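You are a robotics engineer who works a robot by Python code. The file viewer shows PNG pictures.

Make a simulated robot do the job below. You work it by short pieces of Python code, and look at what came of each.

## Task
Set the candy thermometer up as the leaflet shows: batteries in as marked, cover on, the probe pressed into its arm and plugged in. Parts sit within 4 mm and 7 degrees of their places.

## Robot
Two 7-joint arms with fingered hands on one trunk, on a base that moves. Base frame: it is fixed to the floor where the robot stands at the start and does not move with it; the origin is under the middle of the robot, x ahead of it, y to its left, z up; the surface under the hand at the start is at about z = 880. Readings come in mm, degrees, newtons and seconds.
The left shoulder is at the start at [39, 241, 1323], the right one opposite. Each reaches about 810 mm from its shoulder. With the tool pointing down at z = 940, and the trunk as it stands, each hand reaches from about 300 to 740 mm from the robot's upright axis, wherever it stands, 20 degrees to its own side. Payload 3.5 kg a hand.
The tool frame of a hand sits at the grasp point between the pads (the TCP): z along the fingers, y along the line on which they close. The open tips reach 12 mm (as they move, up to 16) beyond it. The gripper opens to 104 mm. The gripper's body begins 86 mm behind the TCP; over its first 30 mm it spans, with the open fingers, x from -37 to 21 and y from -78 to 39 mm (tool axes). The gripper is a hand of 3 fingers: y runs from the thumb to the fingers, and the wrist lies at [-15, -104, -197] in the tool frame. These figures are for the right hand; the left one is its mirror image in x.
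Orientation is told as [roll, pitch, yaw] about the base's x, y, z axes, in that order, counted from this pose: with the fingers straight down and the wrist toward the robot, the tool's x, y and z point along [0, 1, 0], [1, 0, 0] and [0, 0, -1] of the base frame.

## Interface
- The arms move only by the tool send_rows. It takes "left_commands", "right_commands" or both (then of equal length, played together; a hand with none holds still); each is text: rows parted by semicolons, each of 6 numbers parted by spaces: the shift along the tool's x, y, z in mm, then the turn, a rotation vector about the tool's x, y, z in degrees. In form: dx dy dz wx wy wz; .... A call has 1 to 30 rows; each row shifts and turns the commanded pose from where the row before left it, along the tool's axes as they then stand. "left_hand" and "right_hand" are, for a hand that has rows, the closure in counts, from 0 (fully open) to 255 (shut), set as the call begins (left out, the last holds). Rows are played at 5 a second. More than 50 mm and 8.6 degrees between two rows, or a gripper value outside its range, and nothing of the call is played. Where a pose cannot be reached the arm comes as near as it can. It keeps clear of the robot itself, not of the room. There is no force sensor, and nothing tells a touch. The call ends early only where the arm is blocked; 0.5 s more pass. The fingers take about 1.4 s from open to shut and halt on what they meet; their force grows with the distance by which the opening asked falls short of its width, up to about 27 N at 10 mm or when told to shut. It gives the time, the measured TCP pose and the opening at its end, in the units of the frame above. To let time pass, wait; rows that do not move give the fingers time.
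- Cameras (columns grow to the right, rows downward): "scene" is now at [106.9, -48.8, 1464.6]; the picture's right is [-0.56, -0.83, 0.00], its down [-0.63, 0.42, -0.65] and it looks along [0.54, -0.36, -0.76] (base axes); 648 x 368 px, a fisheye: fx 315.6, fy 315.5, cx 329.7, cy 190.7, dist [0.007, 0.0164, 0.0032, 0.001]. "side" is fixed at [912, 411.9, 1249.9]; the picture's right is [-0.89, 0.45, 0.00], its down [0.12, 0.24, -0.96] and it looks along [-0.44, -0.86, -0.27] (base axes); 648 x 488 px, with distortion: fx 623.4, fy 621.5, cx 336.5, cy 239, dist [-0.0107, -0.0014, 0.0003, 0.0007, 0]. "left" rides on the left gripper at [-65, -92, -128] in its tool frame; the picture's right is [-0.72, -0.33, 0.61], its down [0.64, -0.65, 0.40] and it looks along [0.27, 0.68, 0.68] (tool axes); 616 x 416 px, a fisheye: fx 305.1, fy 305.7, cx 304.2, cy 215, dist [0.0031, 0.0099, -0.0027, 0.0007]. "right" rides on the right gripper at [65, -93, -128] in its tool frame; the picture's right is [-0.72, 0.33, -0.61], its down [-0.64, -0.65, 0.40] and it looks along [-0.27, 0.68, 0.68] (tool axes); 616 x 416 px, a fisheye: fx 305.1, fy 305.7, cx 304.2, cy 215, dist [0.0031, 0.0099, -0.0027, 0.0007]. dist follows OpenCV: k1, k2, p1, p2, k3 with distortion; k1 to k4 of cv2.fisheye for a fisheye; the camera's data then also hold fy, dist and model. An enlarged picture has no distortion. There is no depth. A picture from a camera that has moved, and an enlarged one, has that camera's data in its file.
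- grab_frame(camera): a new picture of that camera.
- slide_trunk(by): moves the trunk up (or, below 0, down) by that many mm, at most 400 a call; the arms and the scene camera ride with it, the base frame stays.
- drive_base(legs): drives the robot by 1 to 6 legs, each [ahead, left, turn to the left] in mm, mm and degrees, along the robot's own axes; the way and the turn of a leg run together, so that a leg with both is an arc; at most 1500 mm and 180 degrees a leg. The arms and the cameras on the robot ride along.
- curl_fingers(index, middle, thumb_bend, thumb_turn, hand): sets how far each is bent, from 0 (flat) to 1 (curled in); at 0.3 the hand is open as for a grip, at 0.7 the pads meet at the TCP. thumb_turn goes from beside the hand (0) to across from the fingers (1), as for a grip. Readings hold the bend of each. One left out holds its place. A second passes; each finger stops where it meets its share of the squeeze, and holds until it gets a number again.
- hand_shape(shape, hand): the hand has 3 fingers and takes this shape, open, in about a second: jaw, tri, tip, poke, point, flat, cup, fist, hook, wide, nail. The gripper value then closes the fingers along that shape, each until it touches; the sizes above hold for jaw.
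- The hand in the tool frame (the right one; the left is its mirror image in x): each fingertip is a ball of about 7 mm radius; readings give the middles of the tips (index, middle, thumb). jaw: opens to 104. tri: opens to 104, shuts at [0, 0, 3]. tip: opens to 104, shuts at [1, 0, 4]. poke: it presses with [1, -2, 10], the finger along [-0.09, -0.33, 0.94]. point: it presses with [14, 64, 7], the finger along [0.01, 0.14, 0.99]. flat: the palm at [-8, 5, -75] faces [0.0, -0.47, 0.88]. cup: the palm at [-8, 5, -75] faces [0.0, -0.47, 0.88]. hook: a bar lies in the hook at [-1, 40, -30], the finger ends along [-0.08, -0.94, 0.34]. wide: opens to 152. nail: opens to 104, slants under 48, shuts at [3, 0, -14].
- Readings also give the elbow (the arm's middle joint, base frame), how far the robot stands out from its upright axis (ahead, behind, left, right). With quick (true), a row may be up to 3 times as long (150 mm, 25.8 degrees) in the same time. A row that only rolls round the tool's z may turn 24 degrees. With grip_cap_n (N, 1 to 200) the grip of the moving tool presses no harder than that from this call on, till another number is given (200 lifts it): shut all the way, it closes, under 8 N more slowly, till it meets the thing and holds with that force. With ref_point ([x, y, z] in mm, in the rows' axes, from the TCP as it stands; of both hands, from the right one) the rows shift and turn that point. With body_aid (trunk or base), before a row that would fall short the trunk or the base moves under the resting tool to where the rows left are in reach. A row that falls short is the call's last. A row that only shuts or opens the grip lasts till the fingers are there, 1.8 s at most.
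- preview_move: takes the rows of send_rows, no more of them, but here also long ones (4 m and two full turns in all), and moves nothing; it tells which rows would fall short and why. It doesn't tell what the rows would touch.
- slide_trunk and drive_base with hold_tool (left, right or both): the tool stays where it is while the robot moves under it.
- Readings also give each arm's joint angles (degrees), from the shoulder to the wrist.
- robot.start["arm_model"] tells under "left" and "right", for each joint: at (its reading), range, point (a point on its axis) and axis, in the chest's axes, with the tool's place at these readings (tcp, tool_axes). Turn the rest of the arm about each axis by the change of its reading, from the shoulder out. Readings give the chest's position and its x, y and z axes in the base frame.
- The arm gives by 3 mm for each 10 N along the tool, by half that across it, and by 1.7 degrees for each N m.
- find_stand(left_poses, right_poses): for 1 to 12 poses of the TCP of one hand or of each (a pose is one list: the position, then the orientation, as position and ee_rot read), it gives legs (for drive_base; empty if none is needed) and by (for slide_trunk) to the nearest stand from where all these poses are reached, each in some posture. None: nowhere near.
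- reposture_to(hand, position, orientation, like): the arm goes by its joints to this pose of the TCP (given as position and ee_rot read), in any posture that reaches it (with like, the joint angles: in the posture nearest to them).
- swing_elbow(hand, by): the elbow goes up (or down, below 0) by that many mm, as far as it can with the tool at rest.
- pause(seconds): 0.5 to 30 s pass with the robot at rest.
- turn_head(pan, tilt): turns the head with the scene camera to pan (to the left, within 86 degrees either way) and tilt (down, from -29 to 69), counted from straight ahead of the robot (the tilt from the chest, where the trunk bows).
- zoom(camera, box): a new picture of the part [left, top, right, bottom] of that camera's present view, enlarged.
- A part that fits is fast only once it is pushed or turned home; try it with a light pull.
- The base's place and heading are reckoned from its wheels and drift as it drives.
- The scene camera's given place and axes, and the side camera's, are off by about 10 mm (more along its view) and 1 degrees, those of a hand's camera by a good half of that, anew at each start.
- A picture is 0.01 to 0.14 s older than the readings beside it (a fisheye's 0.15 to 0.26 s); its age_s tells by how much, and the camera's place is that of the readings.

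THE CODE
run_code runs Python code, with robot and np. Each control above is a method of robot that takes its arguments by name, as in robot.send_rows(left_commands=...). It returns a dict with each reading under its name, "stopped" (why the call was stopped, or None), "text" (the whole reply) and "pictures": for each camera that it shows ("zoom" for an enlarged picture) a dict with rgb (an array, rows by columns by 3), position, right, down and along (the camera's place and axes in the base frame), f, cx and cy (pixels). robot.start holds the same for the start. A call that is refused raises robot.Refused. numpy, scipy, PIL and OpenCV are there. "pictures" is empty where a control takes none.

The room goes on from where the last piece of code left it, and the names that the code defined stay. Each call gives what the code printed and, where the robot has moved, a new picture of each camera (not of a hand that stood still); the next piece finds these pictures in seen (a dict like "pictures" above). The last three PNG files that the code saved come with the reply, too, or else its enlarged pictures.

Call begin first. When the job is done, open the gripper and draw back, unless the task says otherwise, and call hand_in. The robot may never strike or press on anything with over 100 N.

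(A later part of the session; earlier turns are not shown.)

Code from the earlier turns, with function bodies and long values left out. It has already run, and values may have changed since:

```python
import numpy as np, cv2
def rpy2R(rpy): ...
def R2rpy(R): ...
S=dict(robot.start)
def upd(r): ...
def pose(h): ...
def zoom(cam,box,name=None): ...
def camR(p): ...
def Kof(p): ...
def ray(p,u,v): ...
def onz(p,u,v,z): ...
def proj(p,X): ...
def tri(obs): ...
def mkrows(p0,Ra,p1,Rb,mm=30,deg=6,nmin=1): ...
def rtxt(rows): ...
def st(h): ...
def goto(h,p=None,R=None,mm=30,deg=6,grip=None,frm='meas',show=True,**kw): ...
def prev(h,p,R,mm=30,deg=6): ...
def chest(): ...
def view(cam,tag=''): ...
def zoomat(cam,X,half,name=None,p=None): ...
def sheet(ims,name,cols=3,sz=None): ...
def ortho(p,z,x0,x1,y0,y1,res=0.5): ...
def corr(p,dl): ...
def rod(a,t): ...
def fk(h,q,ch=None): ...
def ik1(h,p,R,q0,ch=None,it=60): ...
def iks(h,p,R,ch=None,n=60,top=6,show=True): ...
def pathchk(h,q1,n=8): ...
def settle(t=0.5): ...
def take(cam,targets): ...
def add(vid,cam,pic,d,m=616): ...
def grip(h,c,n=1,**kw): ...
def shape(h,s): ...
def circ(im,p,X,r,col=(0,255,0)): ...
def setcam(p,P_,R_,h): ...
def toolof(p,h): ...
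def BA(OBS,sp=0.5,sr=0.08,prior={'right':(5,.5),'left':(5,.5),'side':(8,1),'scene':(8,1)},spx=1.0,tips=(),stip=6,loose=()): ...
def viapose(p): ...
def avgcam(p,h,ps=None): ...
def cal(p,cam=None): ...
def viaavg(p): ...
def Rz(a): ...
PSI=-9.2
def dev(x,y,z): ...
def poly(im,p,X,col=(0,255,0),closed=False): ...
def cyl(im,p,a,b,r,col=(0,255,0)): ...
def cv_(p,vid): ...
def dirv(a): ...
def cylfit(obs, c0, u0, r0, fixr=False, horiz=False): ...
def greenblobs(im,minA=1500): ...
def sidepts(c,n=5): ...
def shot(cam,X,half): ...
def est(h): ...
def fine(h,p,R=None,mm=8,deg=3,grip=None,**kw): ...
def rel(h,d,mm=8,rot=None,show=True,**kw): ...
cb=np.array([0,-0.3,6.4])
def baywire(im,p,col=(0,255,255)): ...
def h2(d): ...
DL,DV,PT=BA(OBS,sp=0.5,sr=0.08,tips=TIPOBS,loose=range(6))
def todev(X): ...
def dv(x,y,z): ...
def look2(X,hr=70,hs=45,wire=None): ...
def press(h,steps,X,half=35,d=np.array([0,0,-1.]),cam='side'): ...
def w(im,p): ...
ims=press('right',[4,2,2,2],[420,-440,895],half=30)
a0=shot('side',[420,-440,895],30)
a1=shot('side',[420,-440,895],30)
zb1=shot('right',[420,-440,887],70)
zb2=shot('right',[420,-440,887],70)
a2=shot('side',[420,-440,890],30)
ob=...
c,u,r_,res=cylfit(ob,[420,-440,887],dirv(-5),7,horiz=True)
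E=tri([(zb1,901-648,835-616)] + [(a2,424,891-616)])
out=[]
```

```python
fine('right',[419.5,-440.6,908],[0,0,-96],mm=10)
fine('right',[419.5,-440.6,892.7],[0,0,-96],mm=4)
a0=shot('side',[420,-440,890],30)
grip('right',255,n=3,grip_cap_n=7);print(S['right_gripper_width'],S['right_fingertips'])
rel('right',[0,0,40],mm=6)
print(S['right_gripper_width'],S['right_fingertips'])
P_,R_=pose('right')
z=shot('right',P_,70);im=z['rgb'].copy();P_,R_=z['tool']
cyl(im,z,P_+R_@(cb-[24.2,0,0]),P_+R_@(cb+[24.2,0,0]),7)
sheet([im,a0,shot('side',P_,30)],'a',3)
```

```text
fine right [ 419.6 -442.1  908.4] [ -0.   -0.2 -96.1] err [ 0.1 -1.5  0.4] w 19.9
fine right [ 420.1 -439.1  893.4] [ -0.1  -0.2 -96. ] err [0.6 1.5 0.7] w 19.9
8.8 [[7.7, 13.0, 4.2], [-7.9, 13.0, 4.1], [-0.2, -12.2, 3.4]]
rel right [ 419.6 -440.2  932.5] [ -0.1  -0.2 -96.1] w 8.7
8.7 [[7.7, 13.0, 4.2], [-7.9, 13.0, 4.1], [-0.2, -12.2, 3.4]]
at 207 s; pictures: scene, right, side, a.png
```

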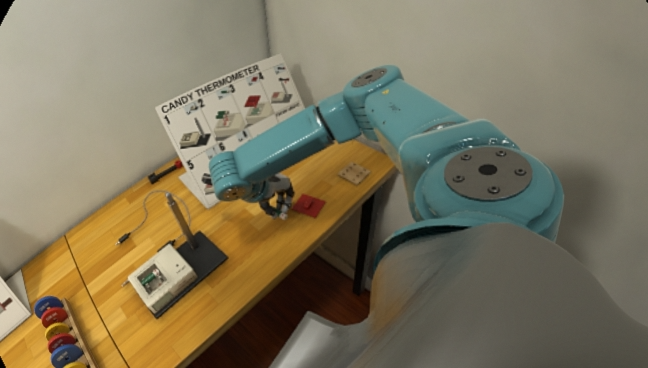

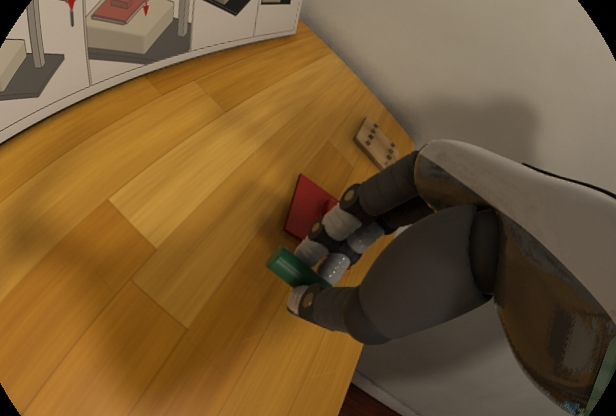

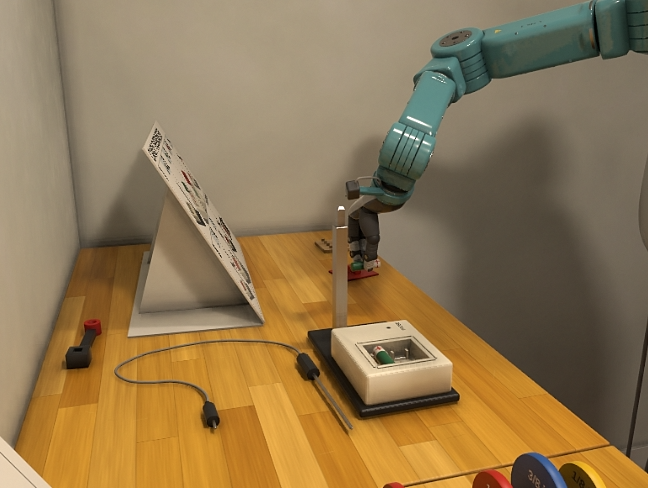

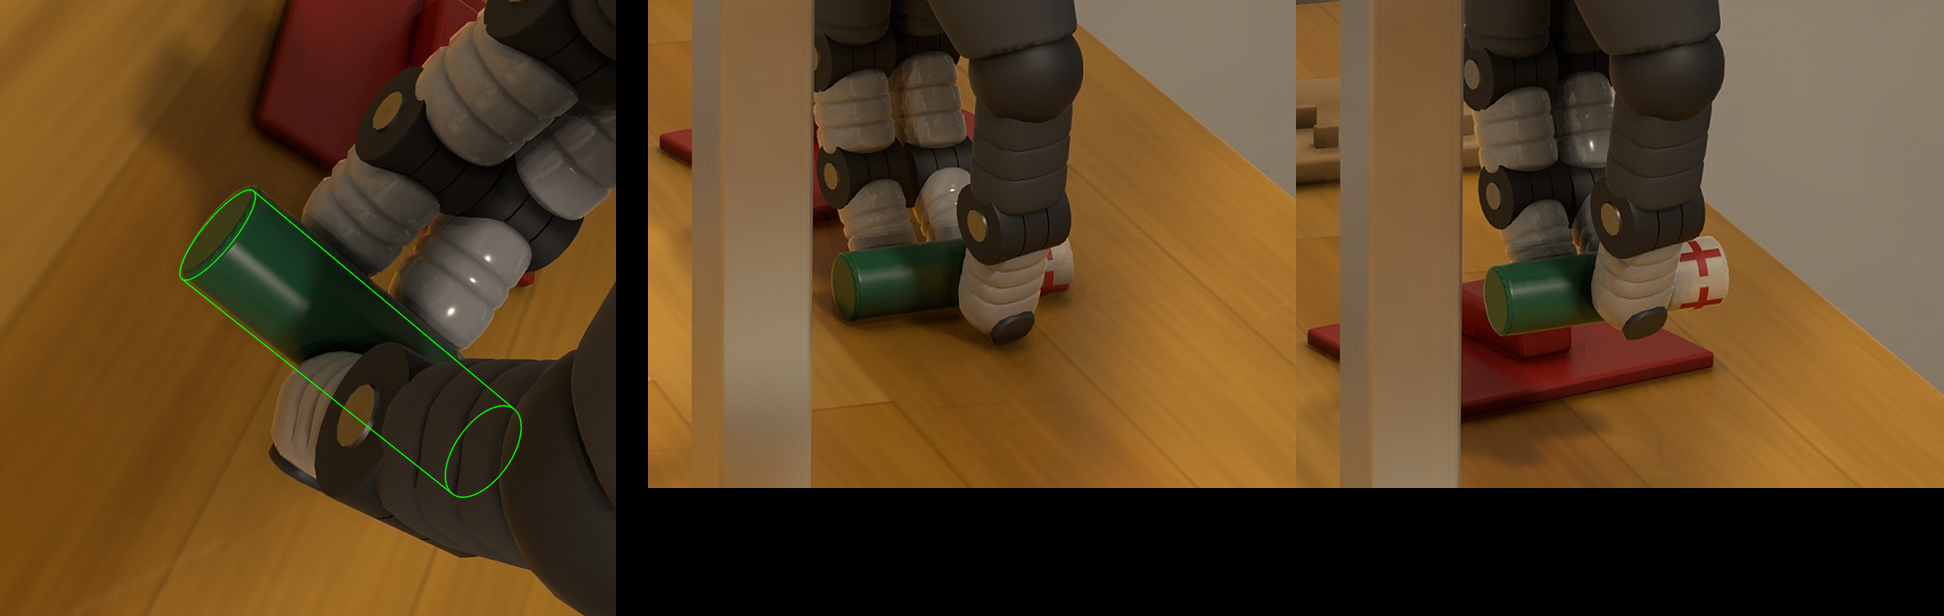

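```python
goto('right',[410,-430,1020],[0,0,-50],mm=30)
goto('right',[430,-330,1100],[0,0,-25],mm=30)
goto('right',[480,-150,1080],[0,5,-12],mm=30)
Rp=rpy2R([0,10,PSI]);cb=np.array([0,0,6.2])
goto('right',dev(-12.9,0.8,55)-Rp@cb,Rp,mm=20)
fine('right',dev(-12.9,0.8,20)-Rp@cb,Rp)
print(S['right_gripper_width'],S['right_fingertips'])
def w(im,p):
    baywire(im,p);cyl(im,p,dev(-12.9,25,20),dev(-12.9,-23.5,20),7)
a,b=look2(dev(-6,0,8),hr=80,wire=w)
```

```text
right [ 410.5 -427.7 1020.6] [  0.1  -0.2 -49.9] w 8.9 elb [ 124.9 -529.4 1299.3] q [ 81.4  78.3 -99.  122.2  39.4 -80.8 104.2]
right [ 428.4 -332.1 1100.3] [  0.2   0.  -25.1] w 8.9 elb [ 154.7 -518.9 1318.4] q [ 92.7  72.8 -95.1 130.5  49.4 -82.5  86.8]
right [ 480.  -149.7 1080.9] [  0.1   4.9 -11.7] w 8.9 elb [ 291.2 -409.9 1308.5] q [ 90.1  38.7 -94.  113.3  53.4 -84.3  89.5]
right [ 540.5 -135.6  989.1] [-0.2 10.  -9.5] w 8.9 elb [ 309.7 -362.  1269. ] q [ 82.8  28.5 -98.1  87.3  54.2 -69.2  77.8]
fine right [ 539.5 -135.9  955.8] [-0.1  9.9 -9.4] err [-0.7 -0.2  0.6] w 8.9
8.9 [[8.2, 11.7, 4.3], [-8.9, 12.3, 3.3], [-0.2, -12.2, 3.4]]
at 216 s; pictures: scene, right, side, a.png
```

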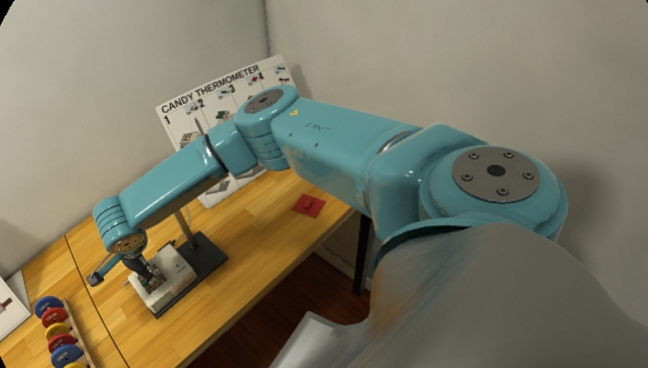

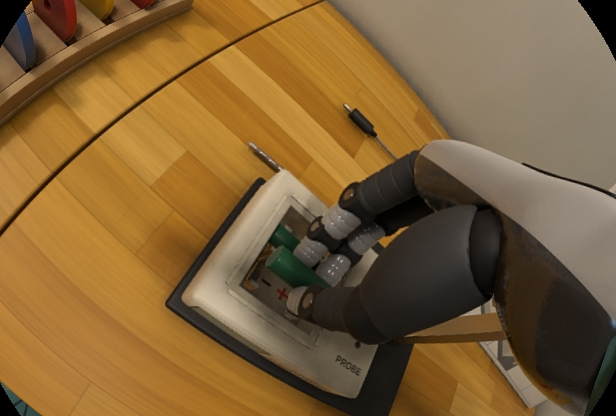

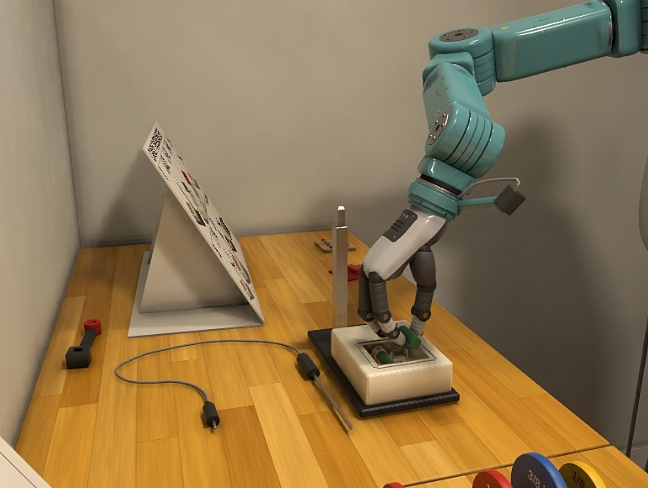

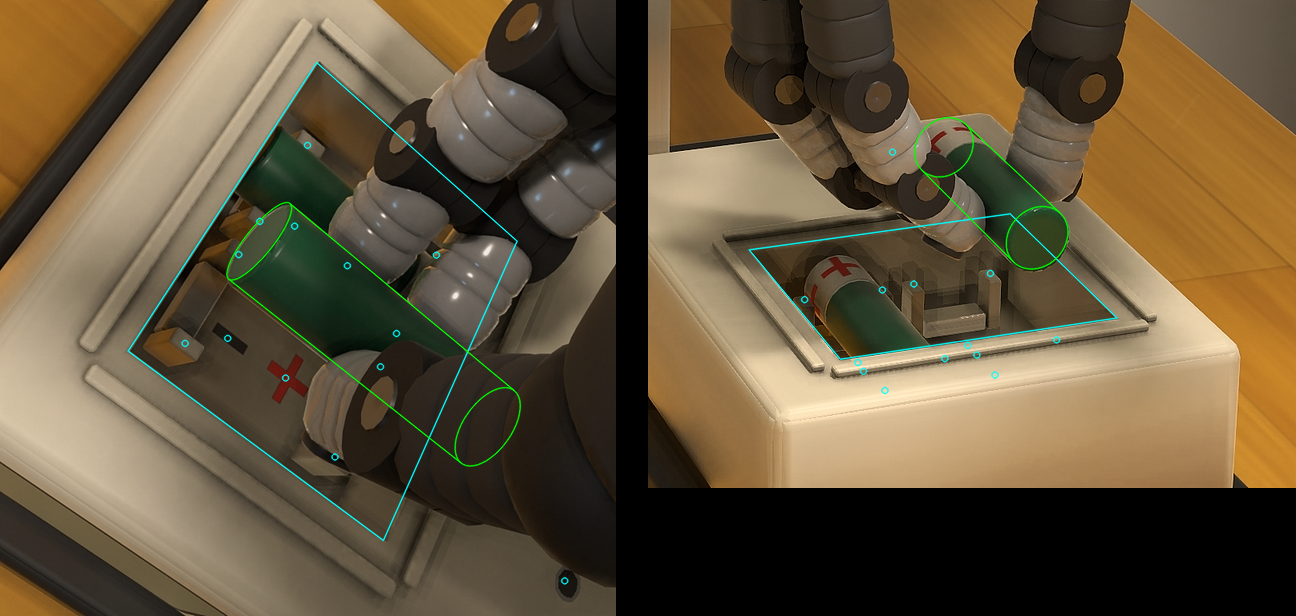

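```python
ims=press('right',[12,3,2],dev(-6,0,3),half=35)
def w(im,p):
    baywire(im,p);cyl(im,p,dev(-12.9,25,3),dev(-12.9,-23.5,3),7)
a,b=look2(dev(-6,0,3),hr=80,hs=35,wire=w)
```

```text
cmd 12.0 moved [ -0.3  -0.6 -12.3] lag -0.3 [-0.1  9.9 -9.4] [[8.2, 11.7, 4.3], [-8.9, 12.3, 3.3], [-0.2, -12.2, 3.4]]
cmd 15.0 moved [  0.4   0.  -15.7] lag -0.7 [-0.1  9.9 -9.4] [[8.2, 11.7, 4.3], [-8.9, 12.3, 3.3], [-0.2, -12.2, 3.4]]
cmd 17.0 moved [  0.4   0.2 -17.3] lag -0.3 [-0.1  9.9 -9.4] [[8.2, 11.7, 4.3], [-8.9, 12.3, 3.3], [-0.2, -12.2, 3.4]]
at 220 s; pictures: scene, right, side, a.png
```

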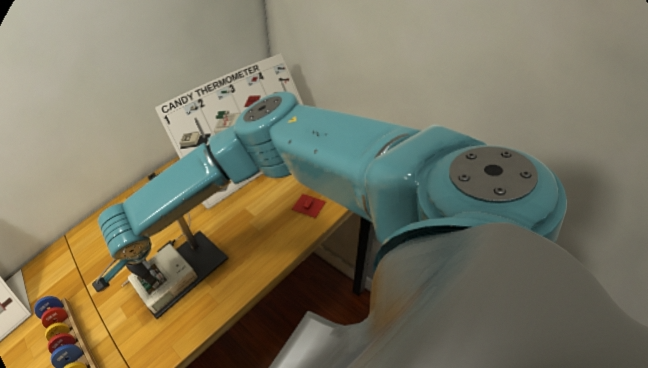

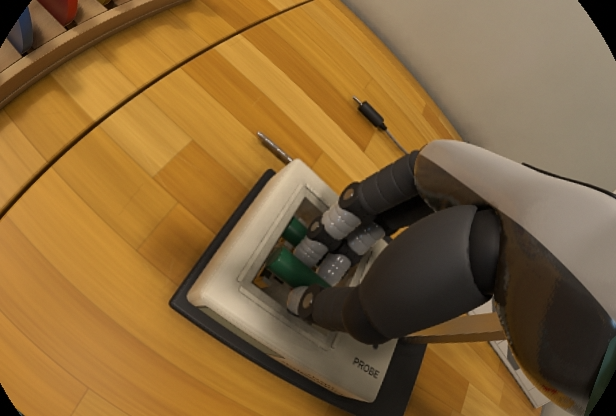

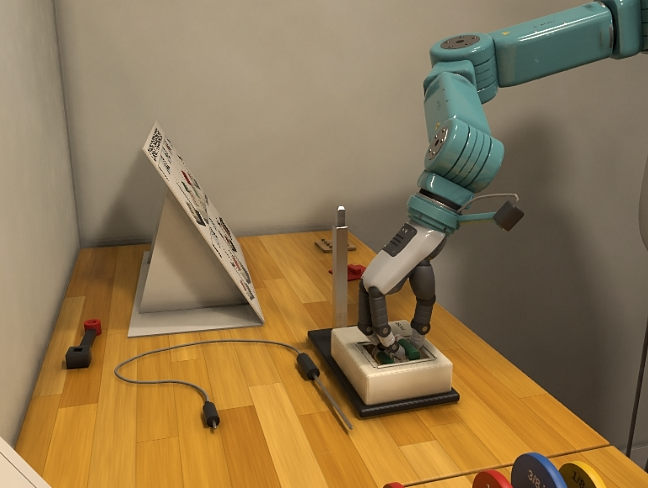

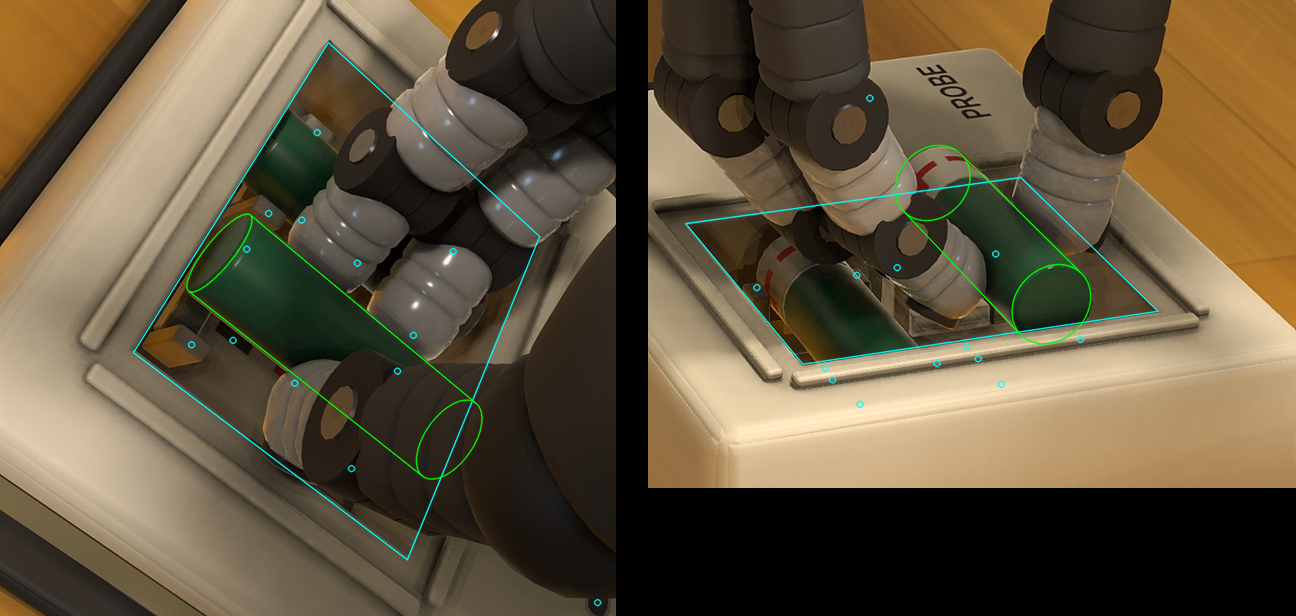

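```python
rel('right',[0,0,-1],show=False)
grip('right',215,n=3);print(S['right_gripper_width'],S['right_fingertips'])
a0=shot('side',dev(-6,0,3),35)
rel('right',dv(0,0,30),mm=5)
goto('right',dev(-10,-10,75),[0,10,PSI],mm=15,deg=5);shape('right','poke');settle()
def w(im,p):
    baywire(im,p);cyl(im,p,dev(-12.9,25,-3),dev(-12.9,-23.5,-3),7)
a,b=look2(dev(-5,0,-3),hr=60,hs=35,wire=w);sheet([a0],'b',2);print(S['right_fingertips'])
```

```text
17.0 [[9.6, 15.8, 4.1], [-8.7, 14.8, 3.9], [-0.4, -13.8, 1.6]]
rel right [ 539.8 -136.9  968.2] [-0.1  9.9 -9.4] w 16.1
right [ 541.  -145.8 1004. ] [ 0.3 10.2 -8.8] w 16.1 elb [ 305.2 -370.9 1276.1] q [ 84.1  31.  -96.9  89.3  55.9 -69.7  75.8]
[[1.7, 0.5, 3.1], [-8.8, -4.2, -47.3], [6.6, -2.6, -41.4]]
at 229 s; pictures: scene, right, side, a.png, b.png
```

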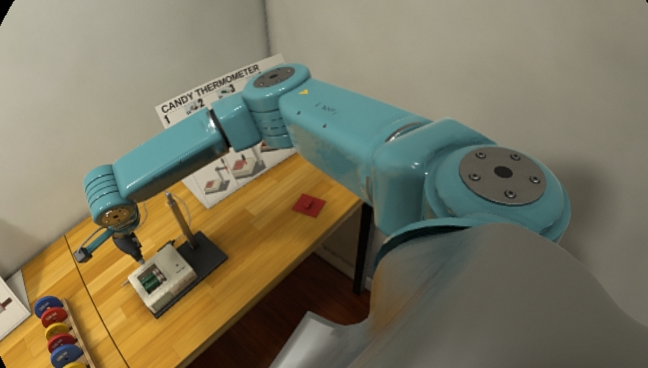

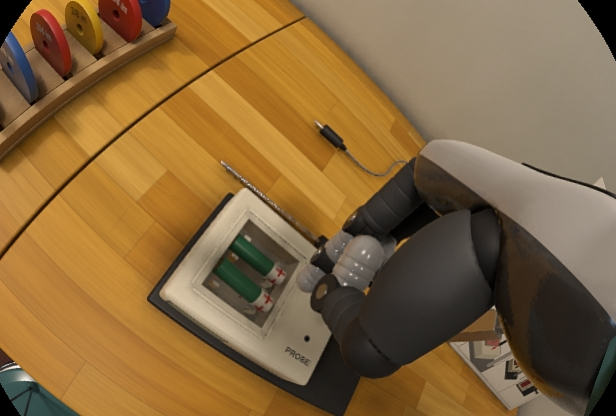

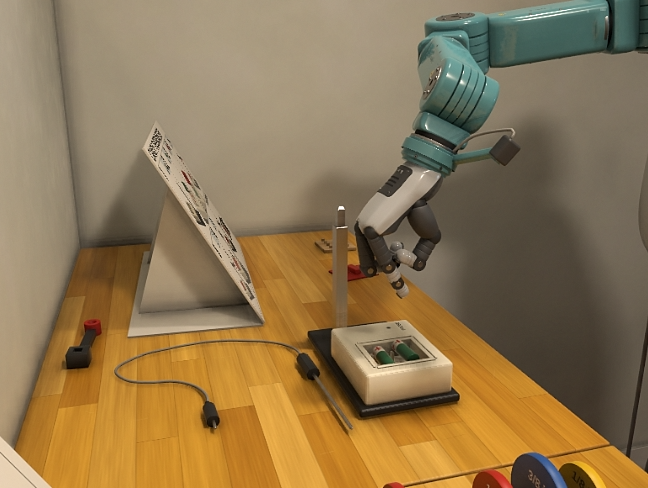

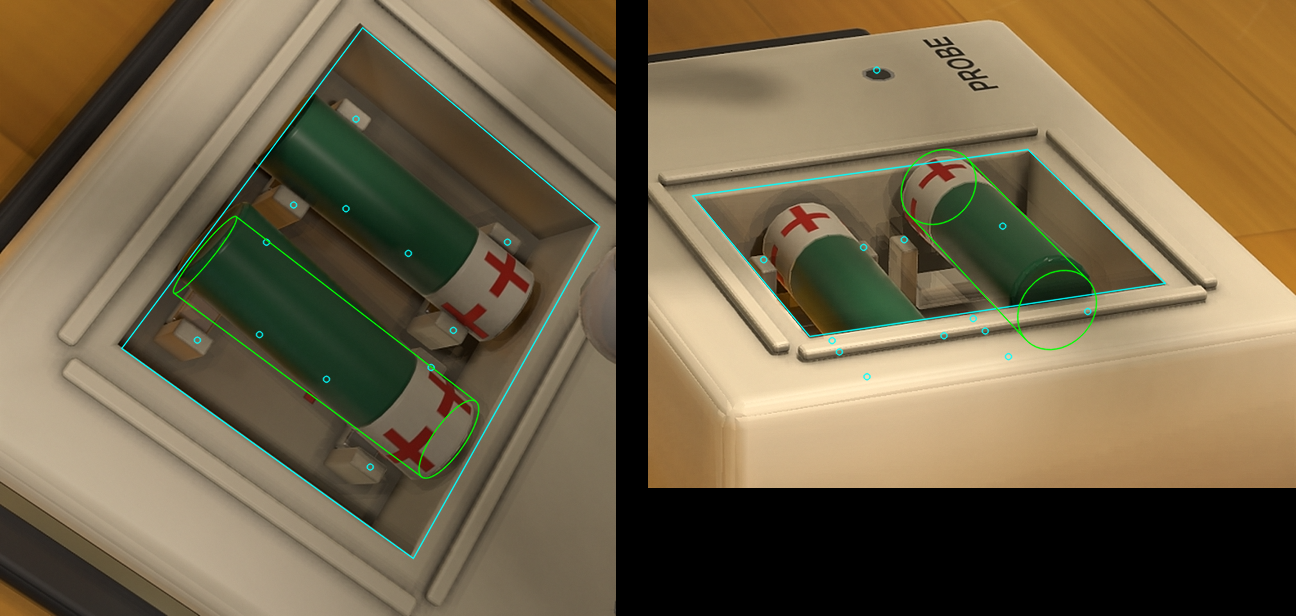

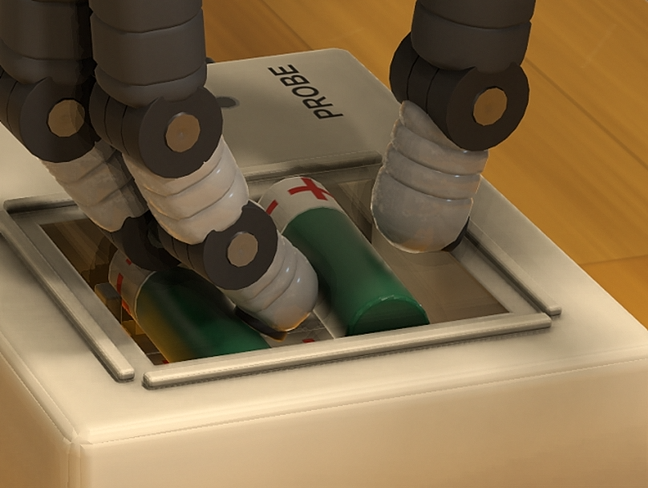

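```python
Rk=rpy2R([0,-15,PSI]);tipk=np.array([2.0,0.6,2.8])
goto('right',dev(-12.3,1.5,30)-Rk@tipk,Rk,mm=15,deg=5)
fine('right',dev(-12.3,1.5,15)-Rk@tipk,Rk,mm=5)
ims=press('right',[6,3,3,3],dev(-8,0,0));sheet(ims,'a',2)
```

```text
right [ 536.9 -136.1  960.6] [  0.1 -15.1  -9.2] w 0.0 elb [ 292.5 -370.6 1230.5] q [  74.8   30.7 -105.1  100.8   13.9  -74.1  103.5]
fine right [ 538.8 -136.2  947. ] [ -0.2 -14.7  -9.1] err [0.6 0.5 0.3] w 0.0
cmd 6.0 moved [-0.   0.3 -5.1] lag 0.9 [ -0.2 -14.7  -9.1] [[1.7, 0.8, 3.1], [-8.8, -4.2, -47.3], [6.3, -3.4, -41.3]]
cmd 9.0 moved [-0.7 -0.  -6.5] lag 2.5 [ -0.1 -15.   -9.1] [[1.7, 0.8, 3.1], [-8.8, -4.2, -47.3], [6.3, -3.4, -41.3]]
cmd 12.0 moved [ 2.4 -1.1 -8.1] lag 3.9 [ -0.1 -15.1  -9.3] [[1.3, 0.4, 2.0], [-8.8, -4.2, -47.3], [6.3, -3.4, -41.3]]
cmd 15.0 moved [ 3.9 -2.  -9.3] lag 5.7 [ -0.1 -15.3  -9.4] [[3.2, -2.7, 1.0], [-8.8, -4.2, -47.3], [6.3, -3.4, -41.3]]
at 241 s; pictures: scene, right, side, a.png
```

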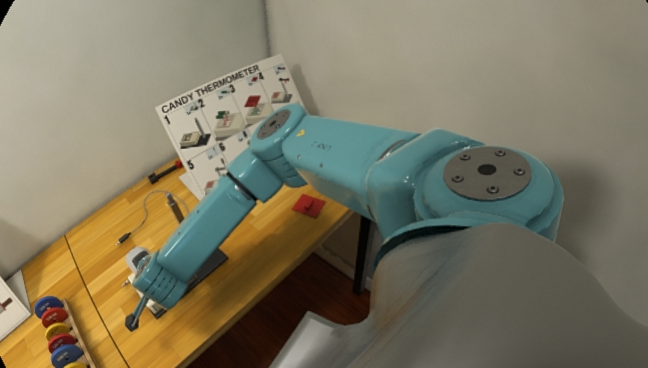

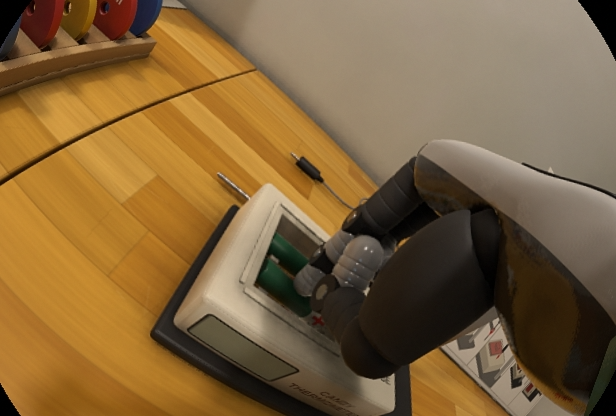

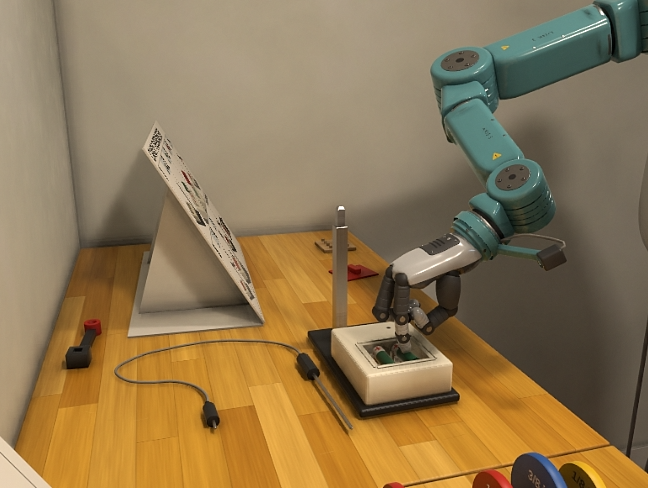

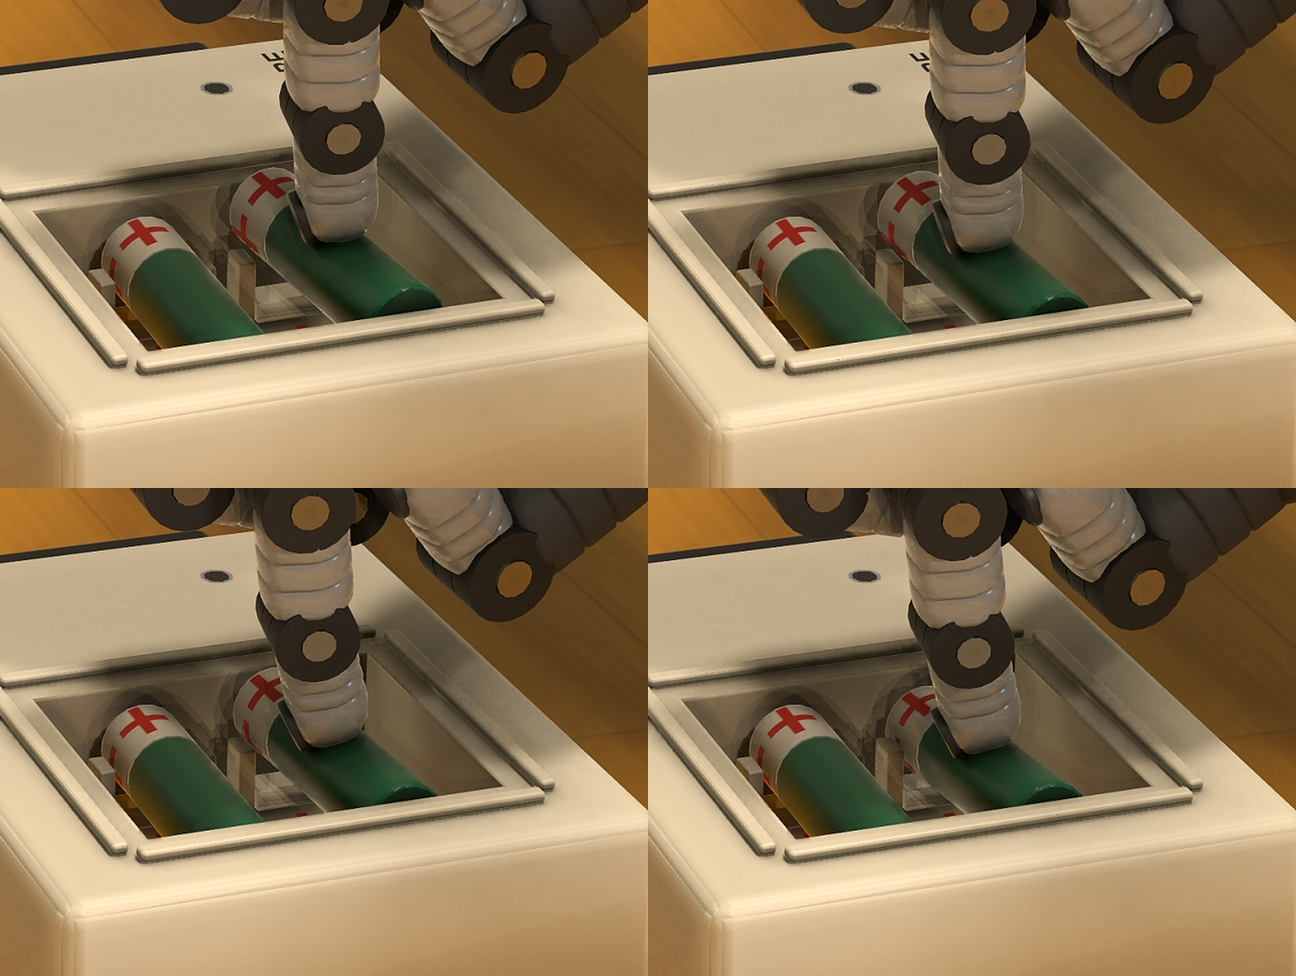

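```python
rel('right',[0,0,40],mm=6)
goto('right',dev(5,-25,70),[0,20,PSI],mm=15,deg=5);settle()
def w(im,p):
    baywire(im,p);cyl(im,p,dev(-12.9,25,-9.5),dev(-12.9,-23.5,-9.5),7)
a,b=look2(dev(-5,0,-3),hr=55,hs=30,wire=w);sheet([a,b],'b',2)
```

```text
rel right [ 538.6 -136.3  971.2] [ -0.2 -14.7  -9.1] w 0.0
right [ 552.1 -164.1  999.5] [-0.1 19.7 -9.1] w 0.0 elb [ 314.3 -360.7 1275.4] q [ 84.1  28.2 -94.9  75.4  69.3 -70.4  61.3]
at 246 s; pictures: scene, right, side, a.png, b.png
```

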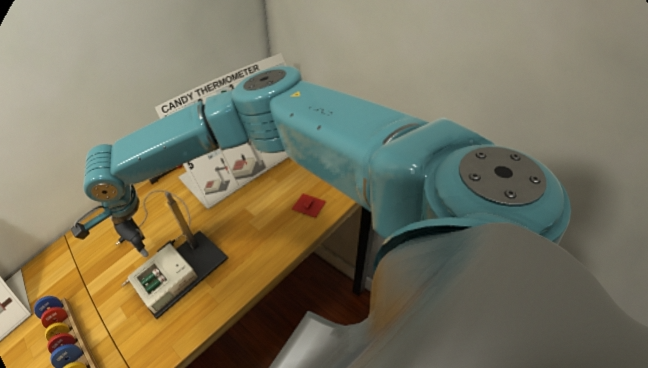

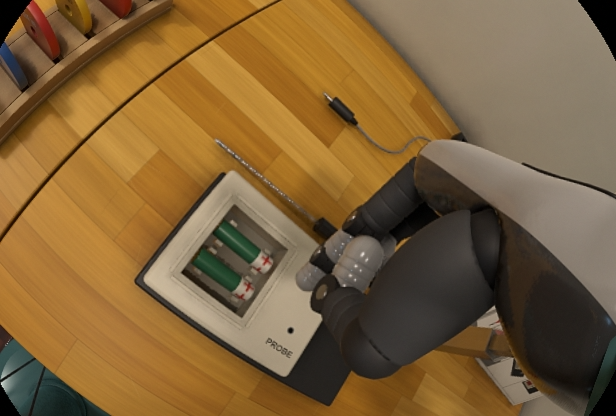

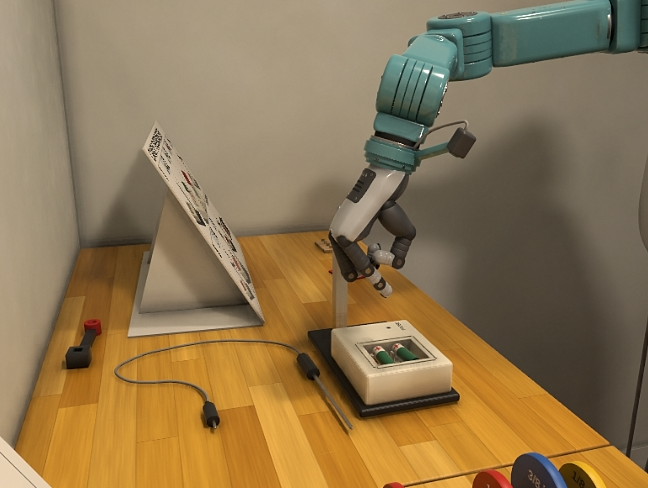

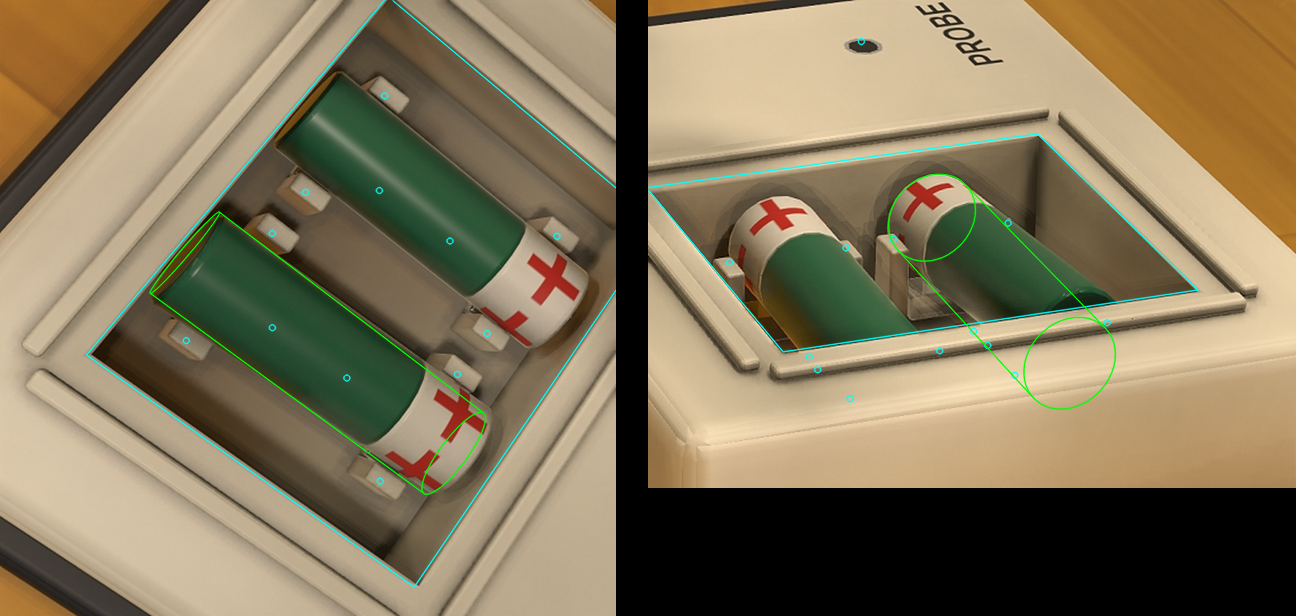

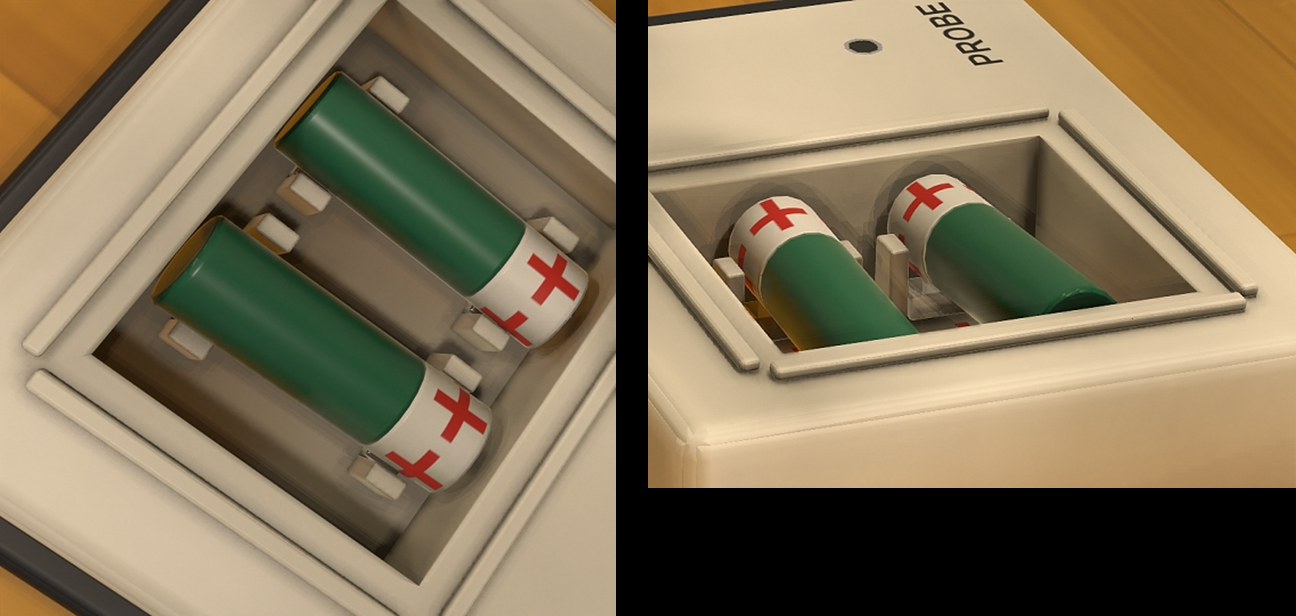

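```python
Rk=rpy2R([0,-12,PSI])
goto('right',dev(-13.3,12,30)-Rk@tipk,Rk,mm=15,deg=5)
fine('right',dev(-13.3,12,13)-Rk@tipk,Rk,mm=5)
ims=press('right',[5,3,3,2],dev(-8,0,0));sheet(ims,'a',2)
```

```text
right [ 538.2 -126.   962.4] [ -0.1 -11.8  -9.5] w 0.0 elb [ 304.6 -359.3 1238.6] q [  77.    28.4 -105.6   98.7   20.   -73.1  102.4]
fine right [ 538.7 -125.9  944. ] [  0.1 -11.8  -9.4] err [-0.3  0.3 -0.8] w 0.0
cmd 5.0 moved [ 0.6 -1.  -3.8] lag 1.2 [  0.1 -11.8  -9.4] [[1.8, 1.0, 2.7], [-8.8, -4.2, -47.3], [6.3, -3.4, -41.3]]
cmd 8.0 moved [ 0.9 -0.4 -6.2] lag 1.8 [  0.1 -12.   -9. ] [[2.5, 0.2, 3.5], [-8.8, -4.2, -47.3], [6.3, -3.4, -41.3]]
cmd 11.0 moved [ 0.3  1.2 -8. ] lag 3.0 [  0.1 -12.   -9. ] [[2.1, 1.3, 3.3], [-8.8, -4.2, -47.3], [6.3, -3.4, -41.3]]
cmd 13.0 moved [ 0.6  1.2 -8.2] lag 4.8 [  0.2 -12.2  -9. ] [[1.5, 1.4, 3.0], [-8.8, -4.2, -47.3], [6.3, -3.4, -41.3]]
at 255 s; pictures: scene, right, side, a.png
```

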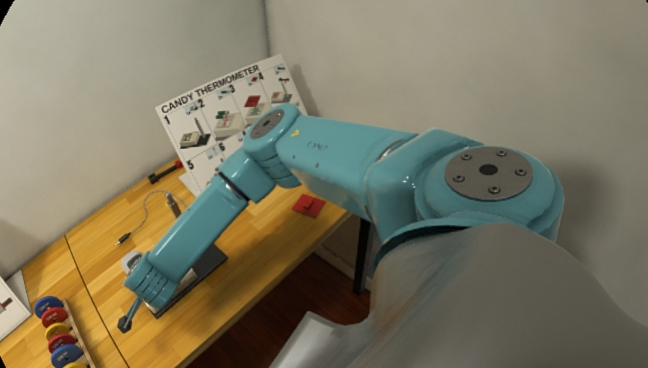

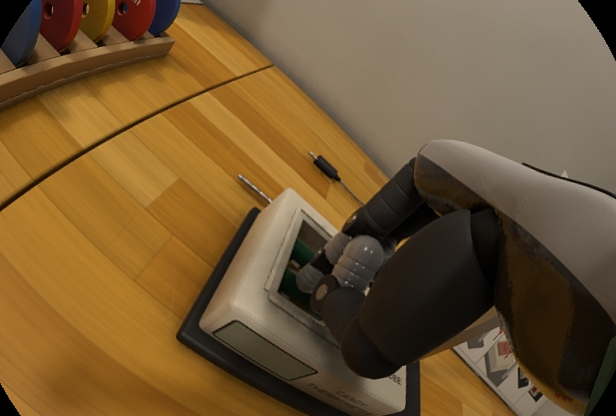

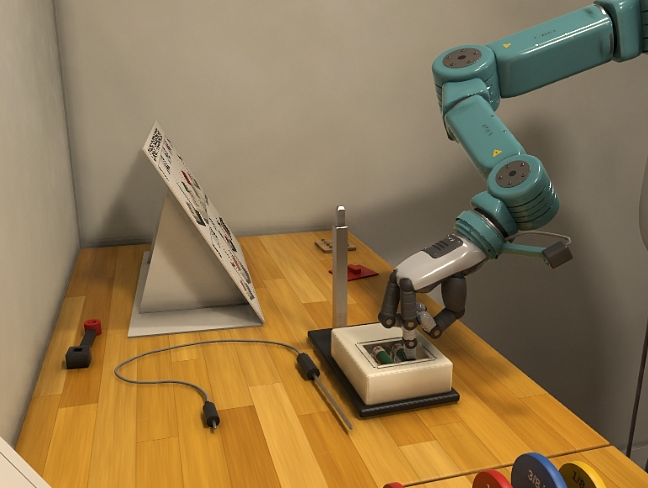

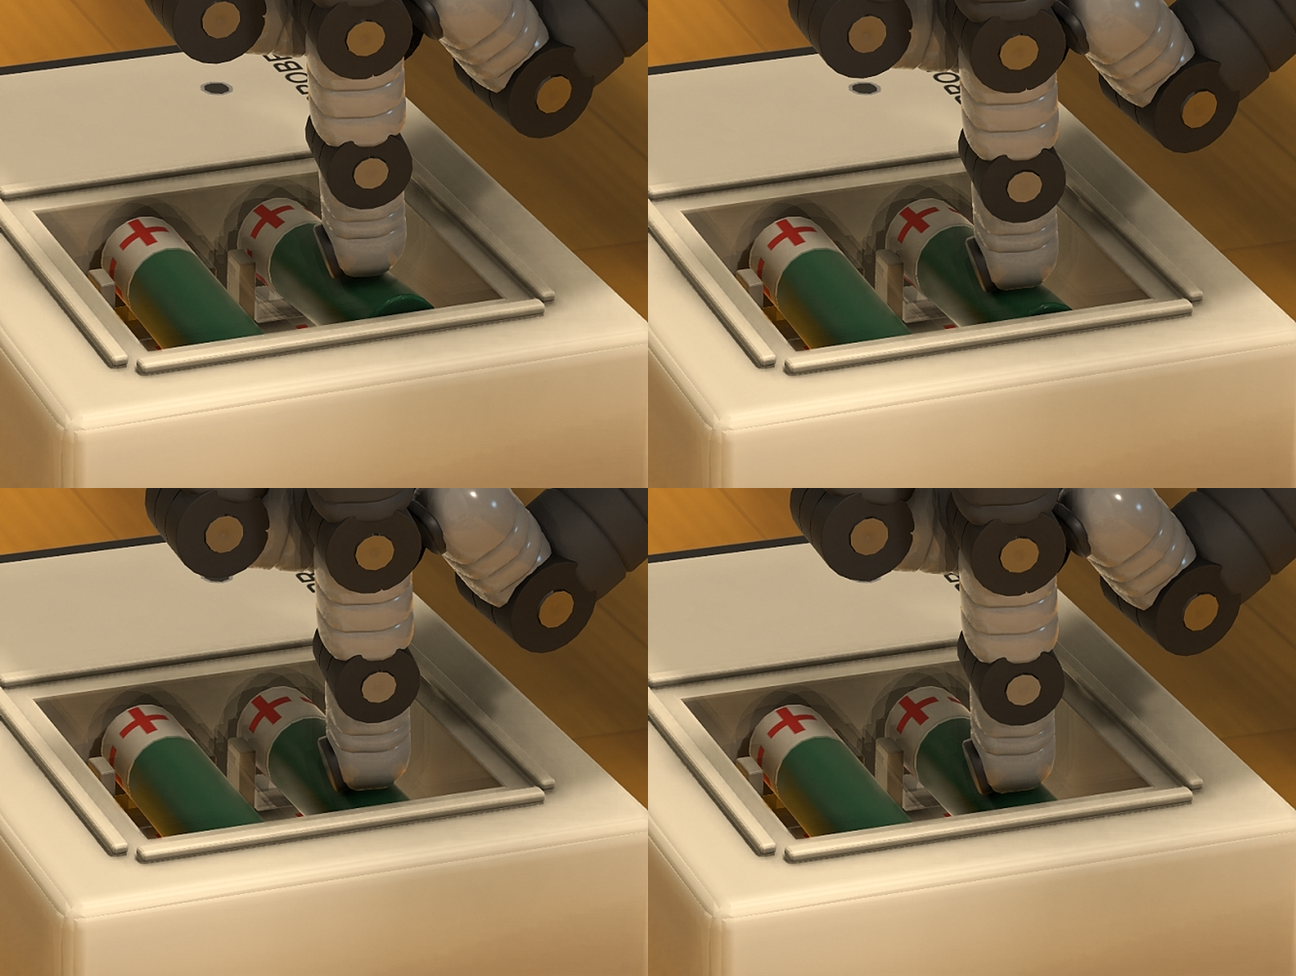

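```python
rel('right',[0,0,22],mm=6,show=False)
ims=[]
for x,y in[(-13,-11),(12.6,-11),(12.6,12)]:
    fine('right',dev(x,y,18)-Rk@tipk,Rk,mm=10)
    fine('right',dev(x,y,10)-Rk@tipk,Rk,mm=5)
    ims+=press('right',[6,4],dev(0,0,0))
    rel('right',[0,0,18],mm=6,show=False)
sheet(ims,'b',2)
rel('right',[0,0,20],mm=6,show=False)
goto('right',dev(5,-25,70),[0,20,PSI],mm=15,deg=5);settle()
def w(im,p):
    baywire(im,p)
    for x in(-12.9,12.8):cyl(im,p,dev(x,25,-9.5),dev(x,-23.5,-9.5),7)
a,b=look2(dev(0,0,-3),hr=55,hs=35,wire=w)
```

```text
fine right [ 537.3 -149.5  949.2] [  0.  -11.8  -9.4] err [ 1.6 -0.5 -0.5] w 0.0
fine right [ 535.3 -149.4  940.9] [ -0.  -11.8  -9.4] err [-0.4 -0.5 -0.8] w 0.0
cmd 6.0 moved [-0.  -0.6 -5. ] lag 1.0 [  0.1 -12.2  -9.1] [[2.1, -0.6, 3.5], [-8.8, -4.2, -47.3], [6.3, -3.4, -41.3]]
cmd 10.0 moved [ 0.8 -0.5 -4.7] lag 5.3 [  0.2 -12.4  -9.3] [[1.9, 0.9, 2.4], [-8.8, -4.2, -47.3], [6.3, -3.4, -41.3]]
fine right [ 561.5 -151.1  950.6] [  0.1 -12.1  -9.2] err [0.6 1.9 0.8] w 0.0
fine right [ 561.  -153.5  940.6] [  0.2 -12.1  -9.2] err [ 0.1 -0.5 -1.1] w 0.0
cmd 6.0 moved [ 0.9  0.2 -4.1] lag 1.9 [ -0.1 -11.9  -9.1] [[2.4, -0.1, 3.2], [-8.8, -4.2, -47.3], [6.3, -3.4, -41.3]]
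cmd 10.0 moved [ 1.4  0.9 -4.9] lag 5.1 [ -0.1 -12.1  -9.1] [[2.0, 0.5, 3.3], [-8.8, -4.2, -47.3], [6.3, -3.4, -41.3]]
fine right [ 564.1 -131.   949.8] [  0.1 -12.1  -9.2] err [-0.5 -0.7  0. ] w 0.0
fine right [ 566.2 -129.3  942. ] [  0.  -12.2  -9.2] err [1.6 1.  0.2] w 0.0
cmd 6.0 moved [-0.4 -0.8 -5.2] lag 0.8 [  0.1 -12.2  -9.2] [[2.6, -0.6, 3.2], [-8.8, -4.2, -47.3], [6.3, -3.4, -41.3]]
cmd 10.0 moved [-0.5 -0.1 -6.6] lag 3.4 [ -0.1 -12.3  -9.2] [[2.4, -0.1, 2.5], [-8.8, -4.2, -47.3], [6.3, -3.4, -41.3]]
right [ 552.6 -163.2  998.9] [ 0.1 19.9 -9.1] w 0.0 elb [ 318.  -355.7 1278.5] q [ 84.8  27.8 -96.5  74.8  70.3 -69.2  61.5]
at 281 s; pictures: scene, right, side, b.png, a.png
```

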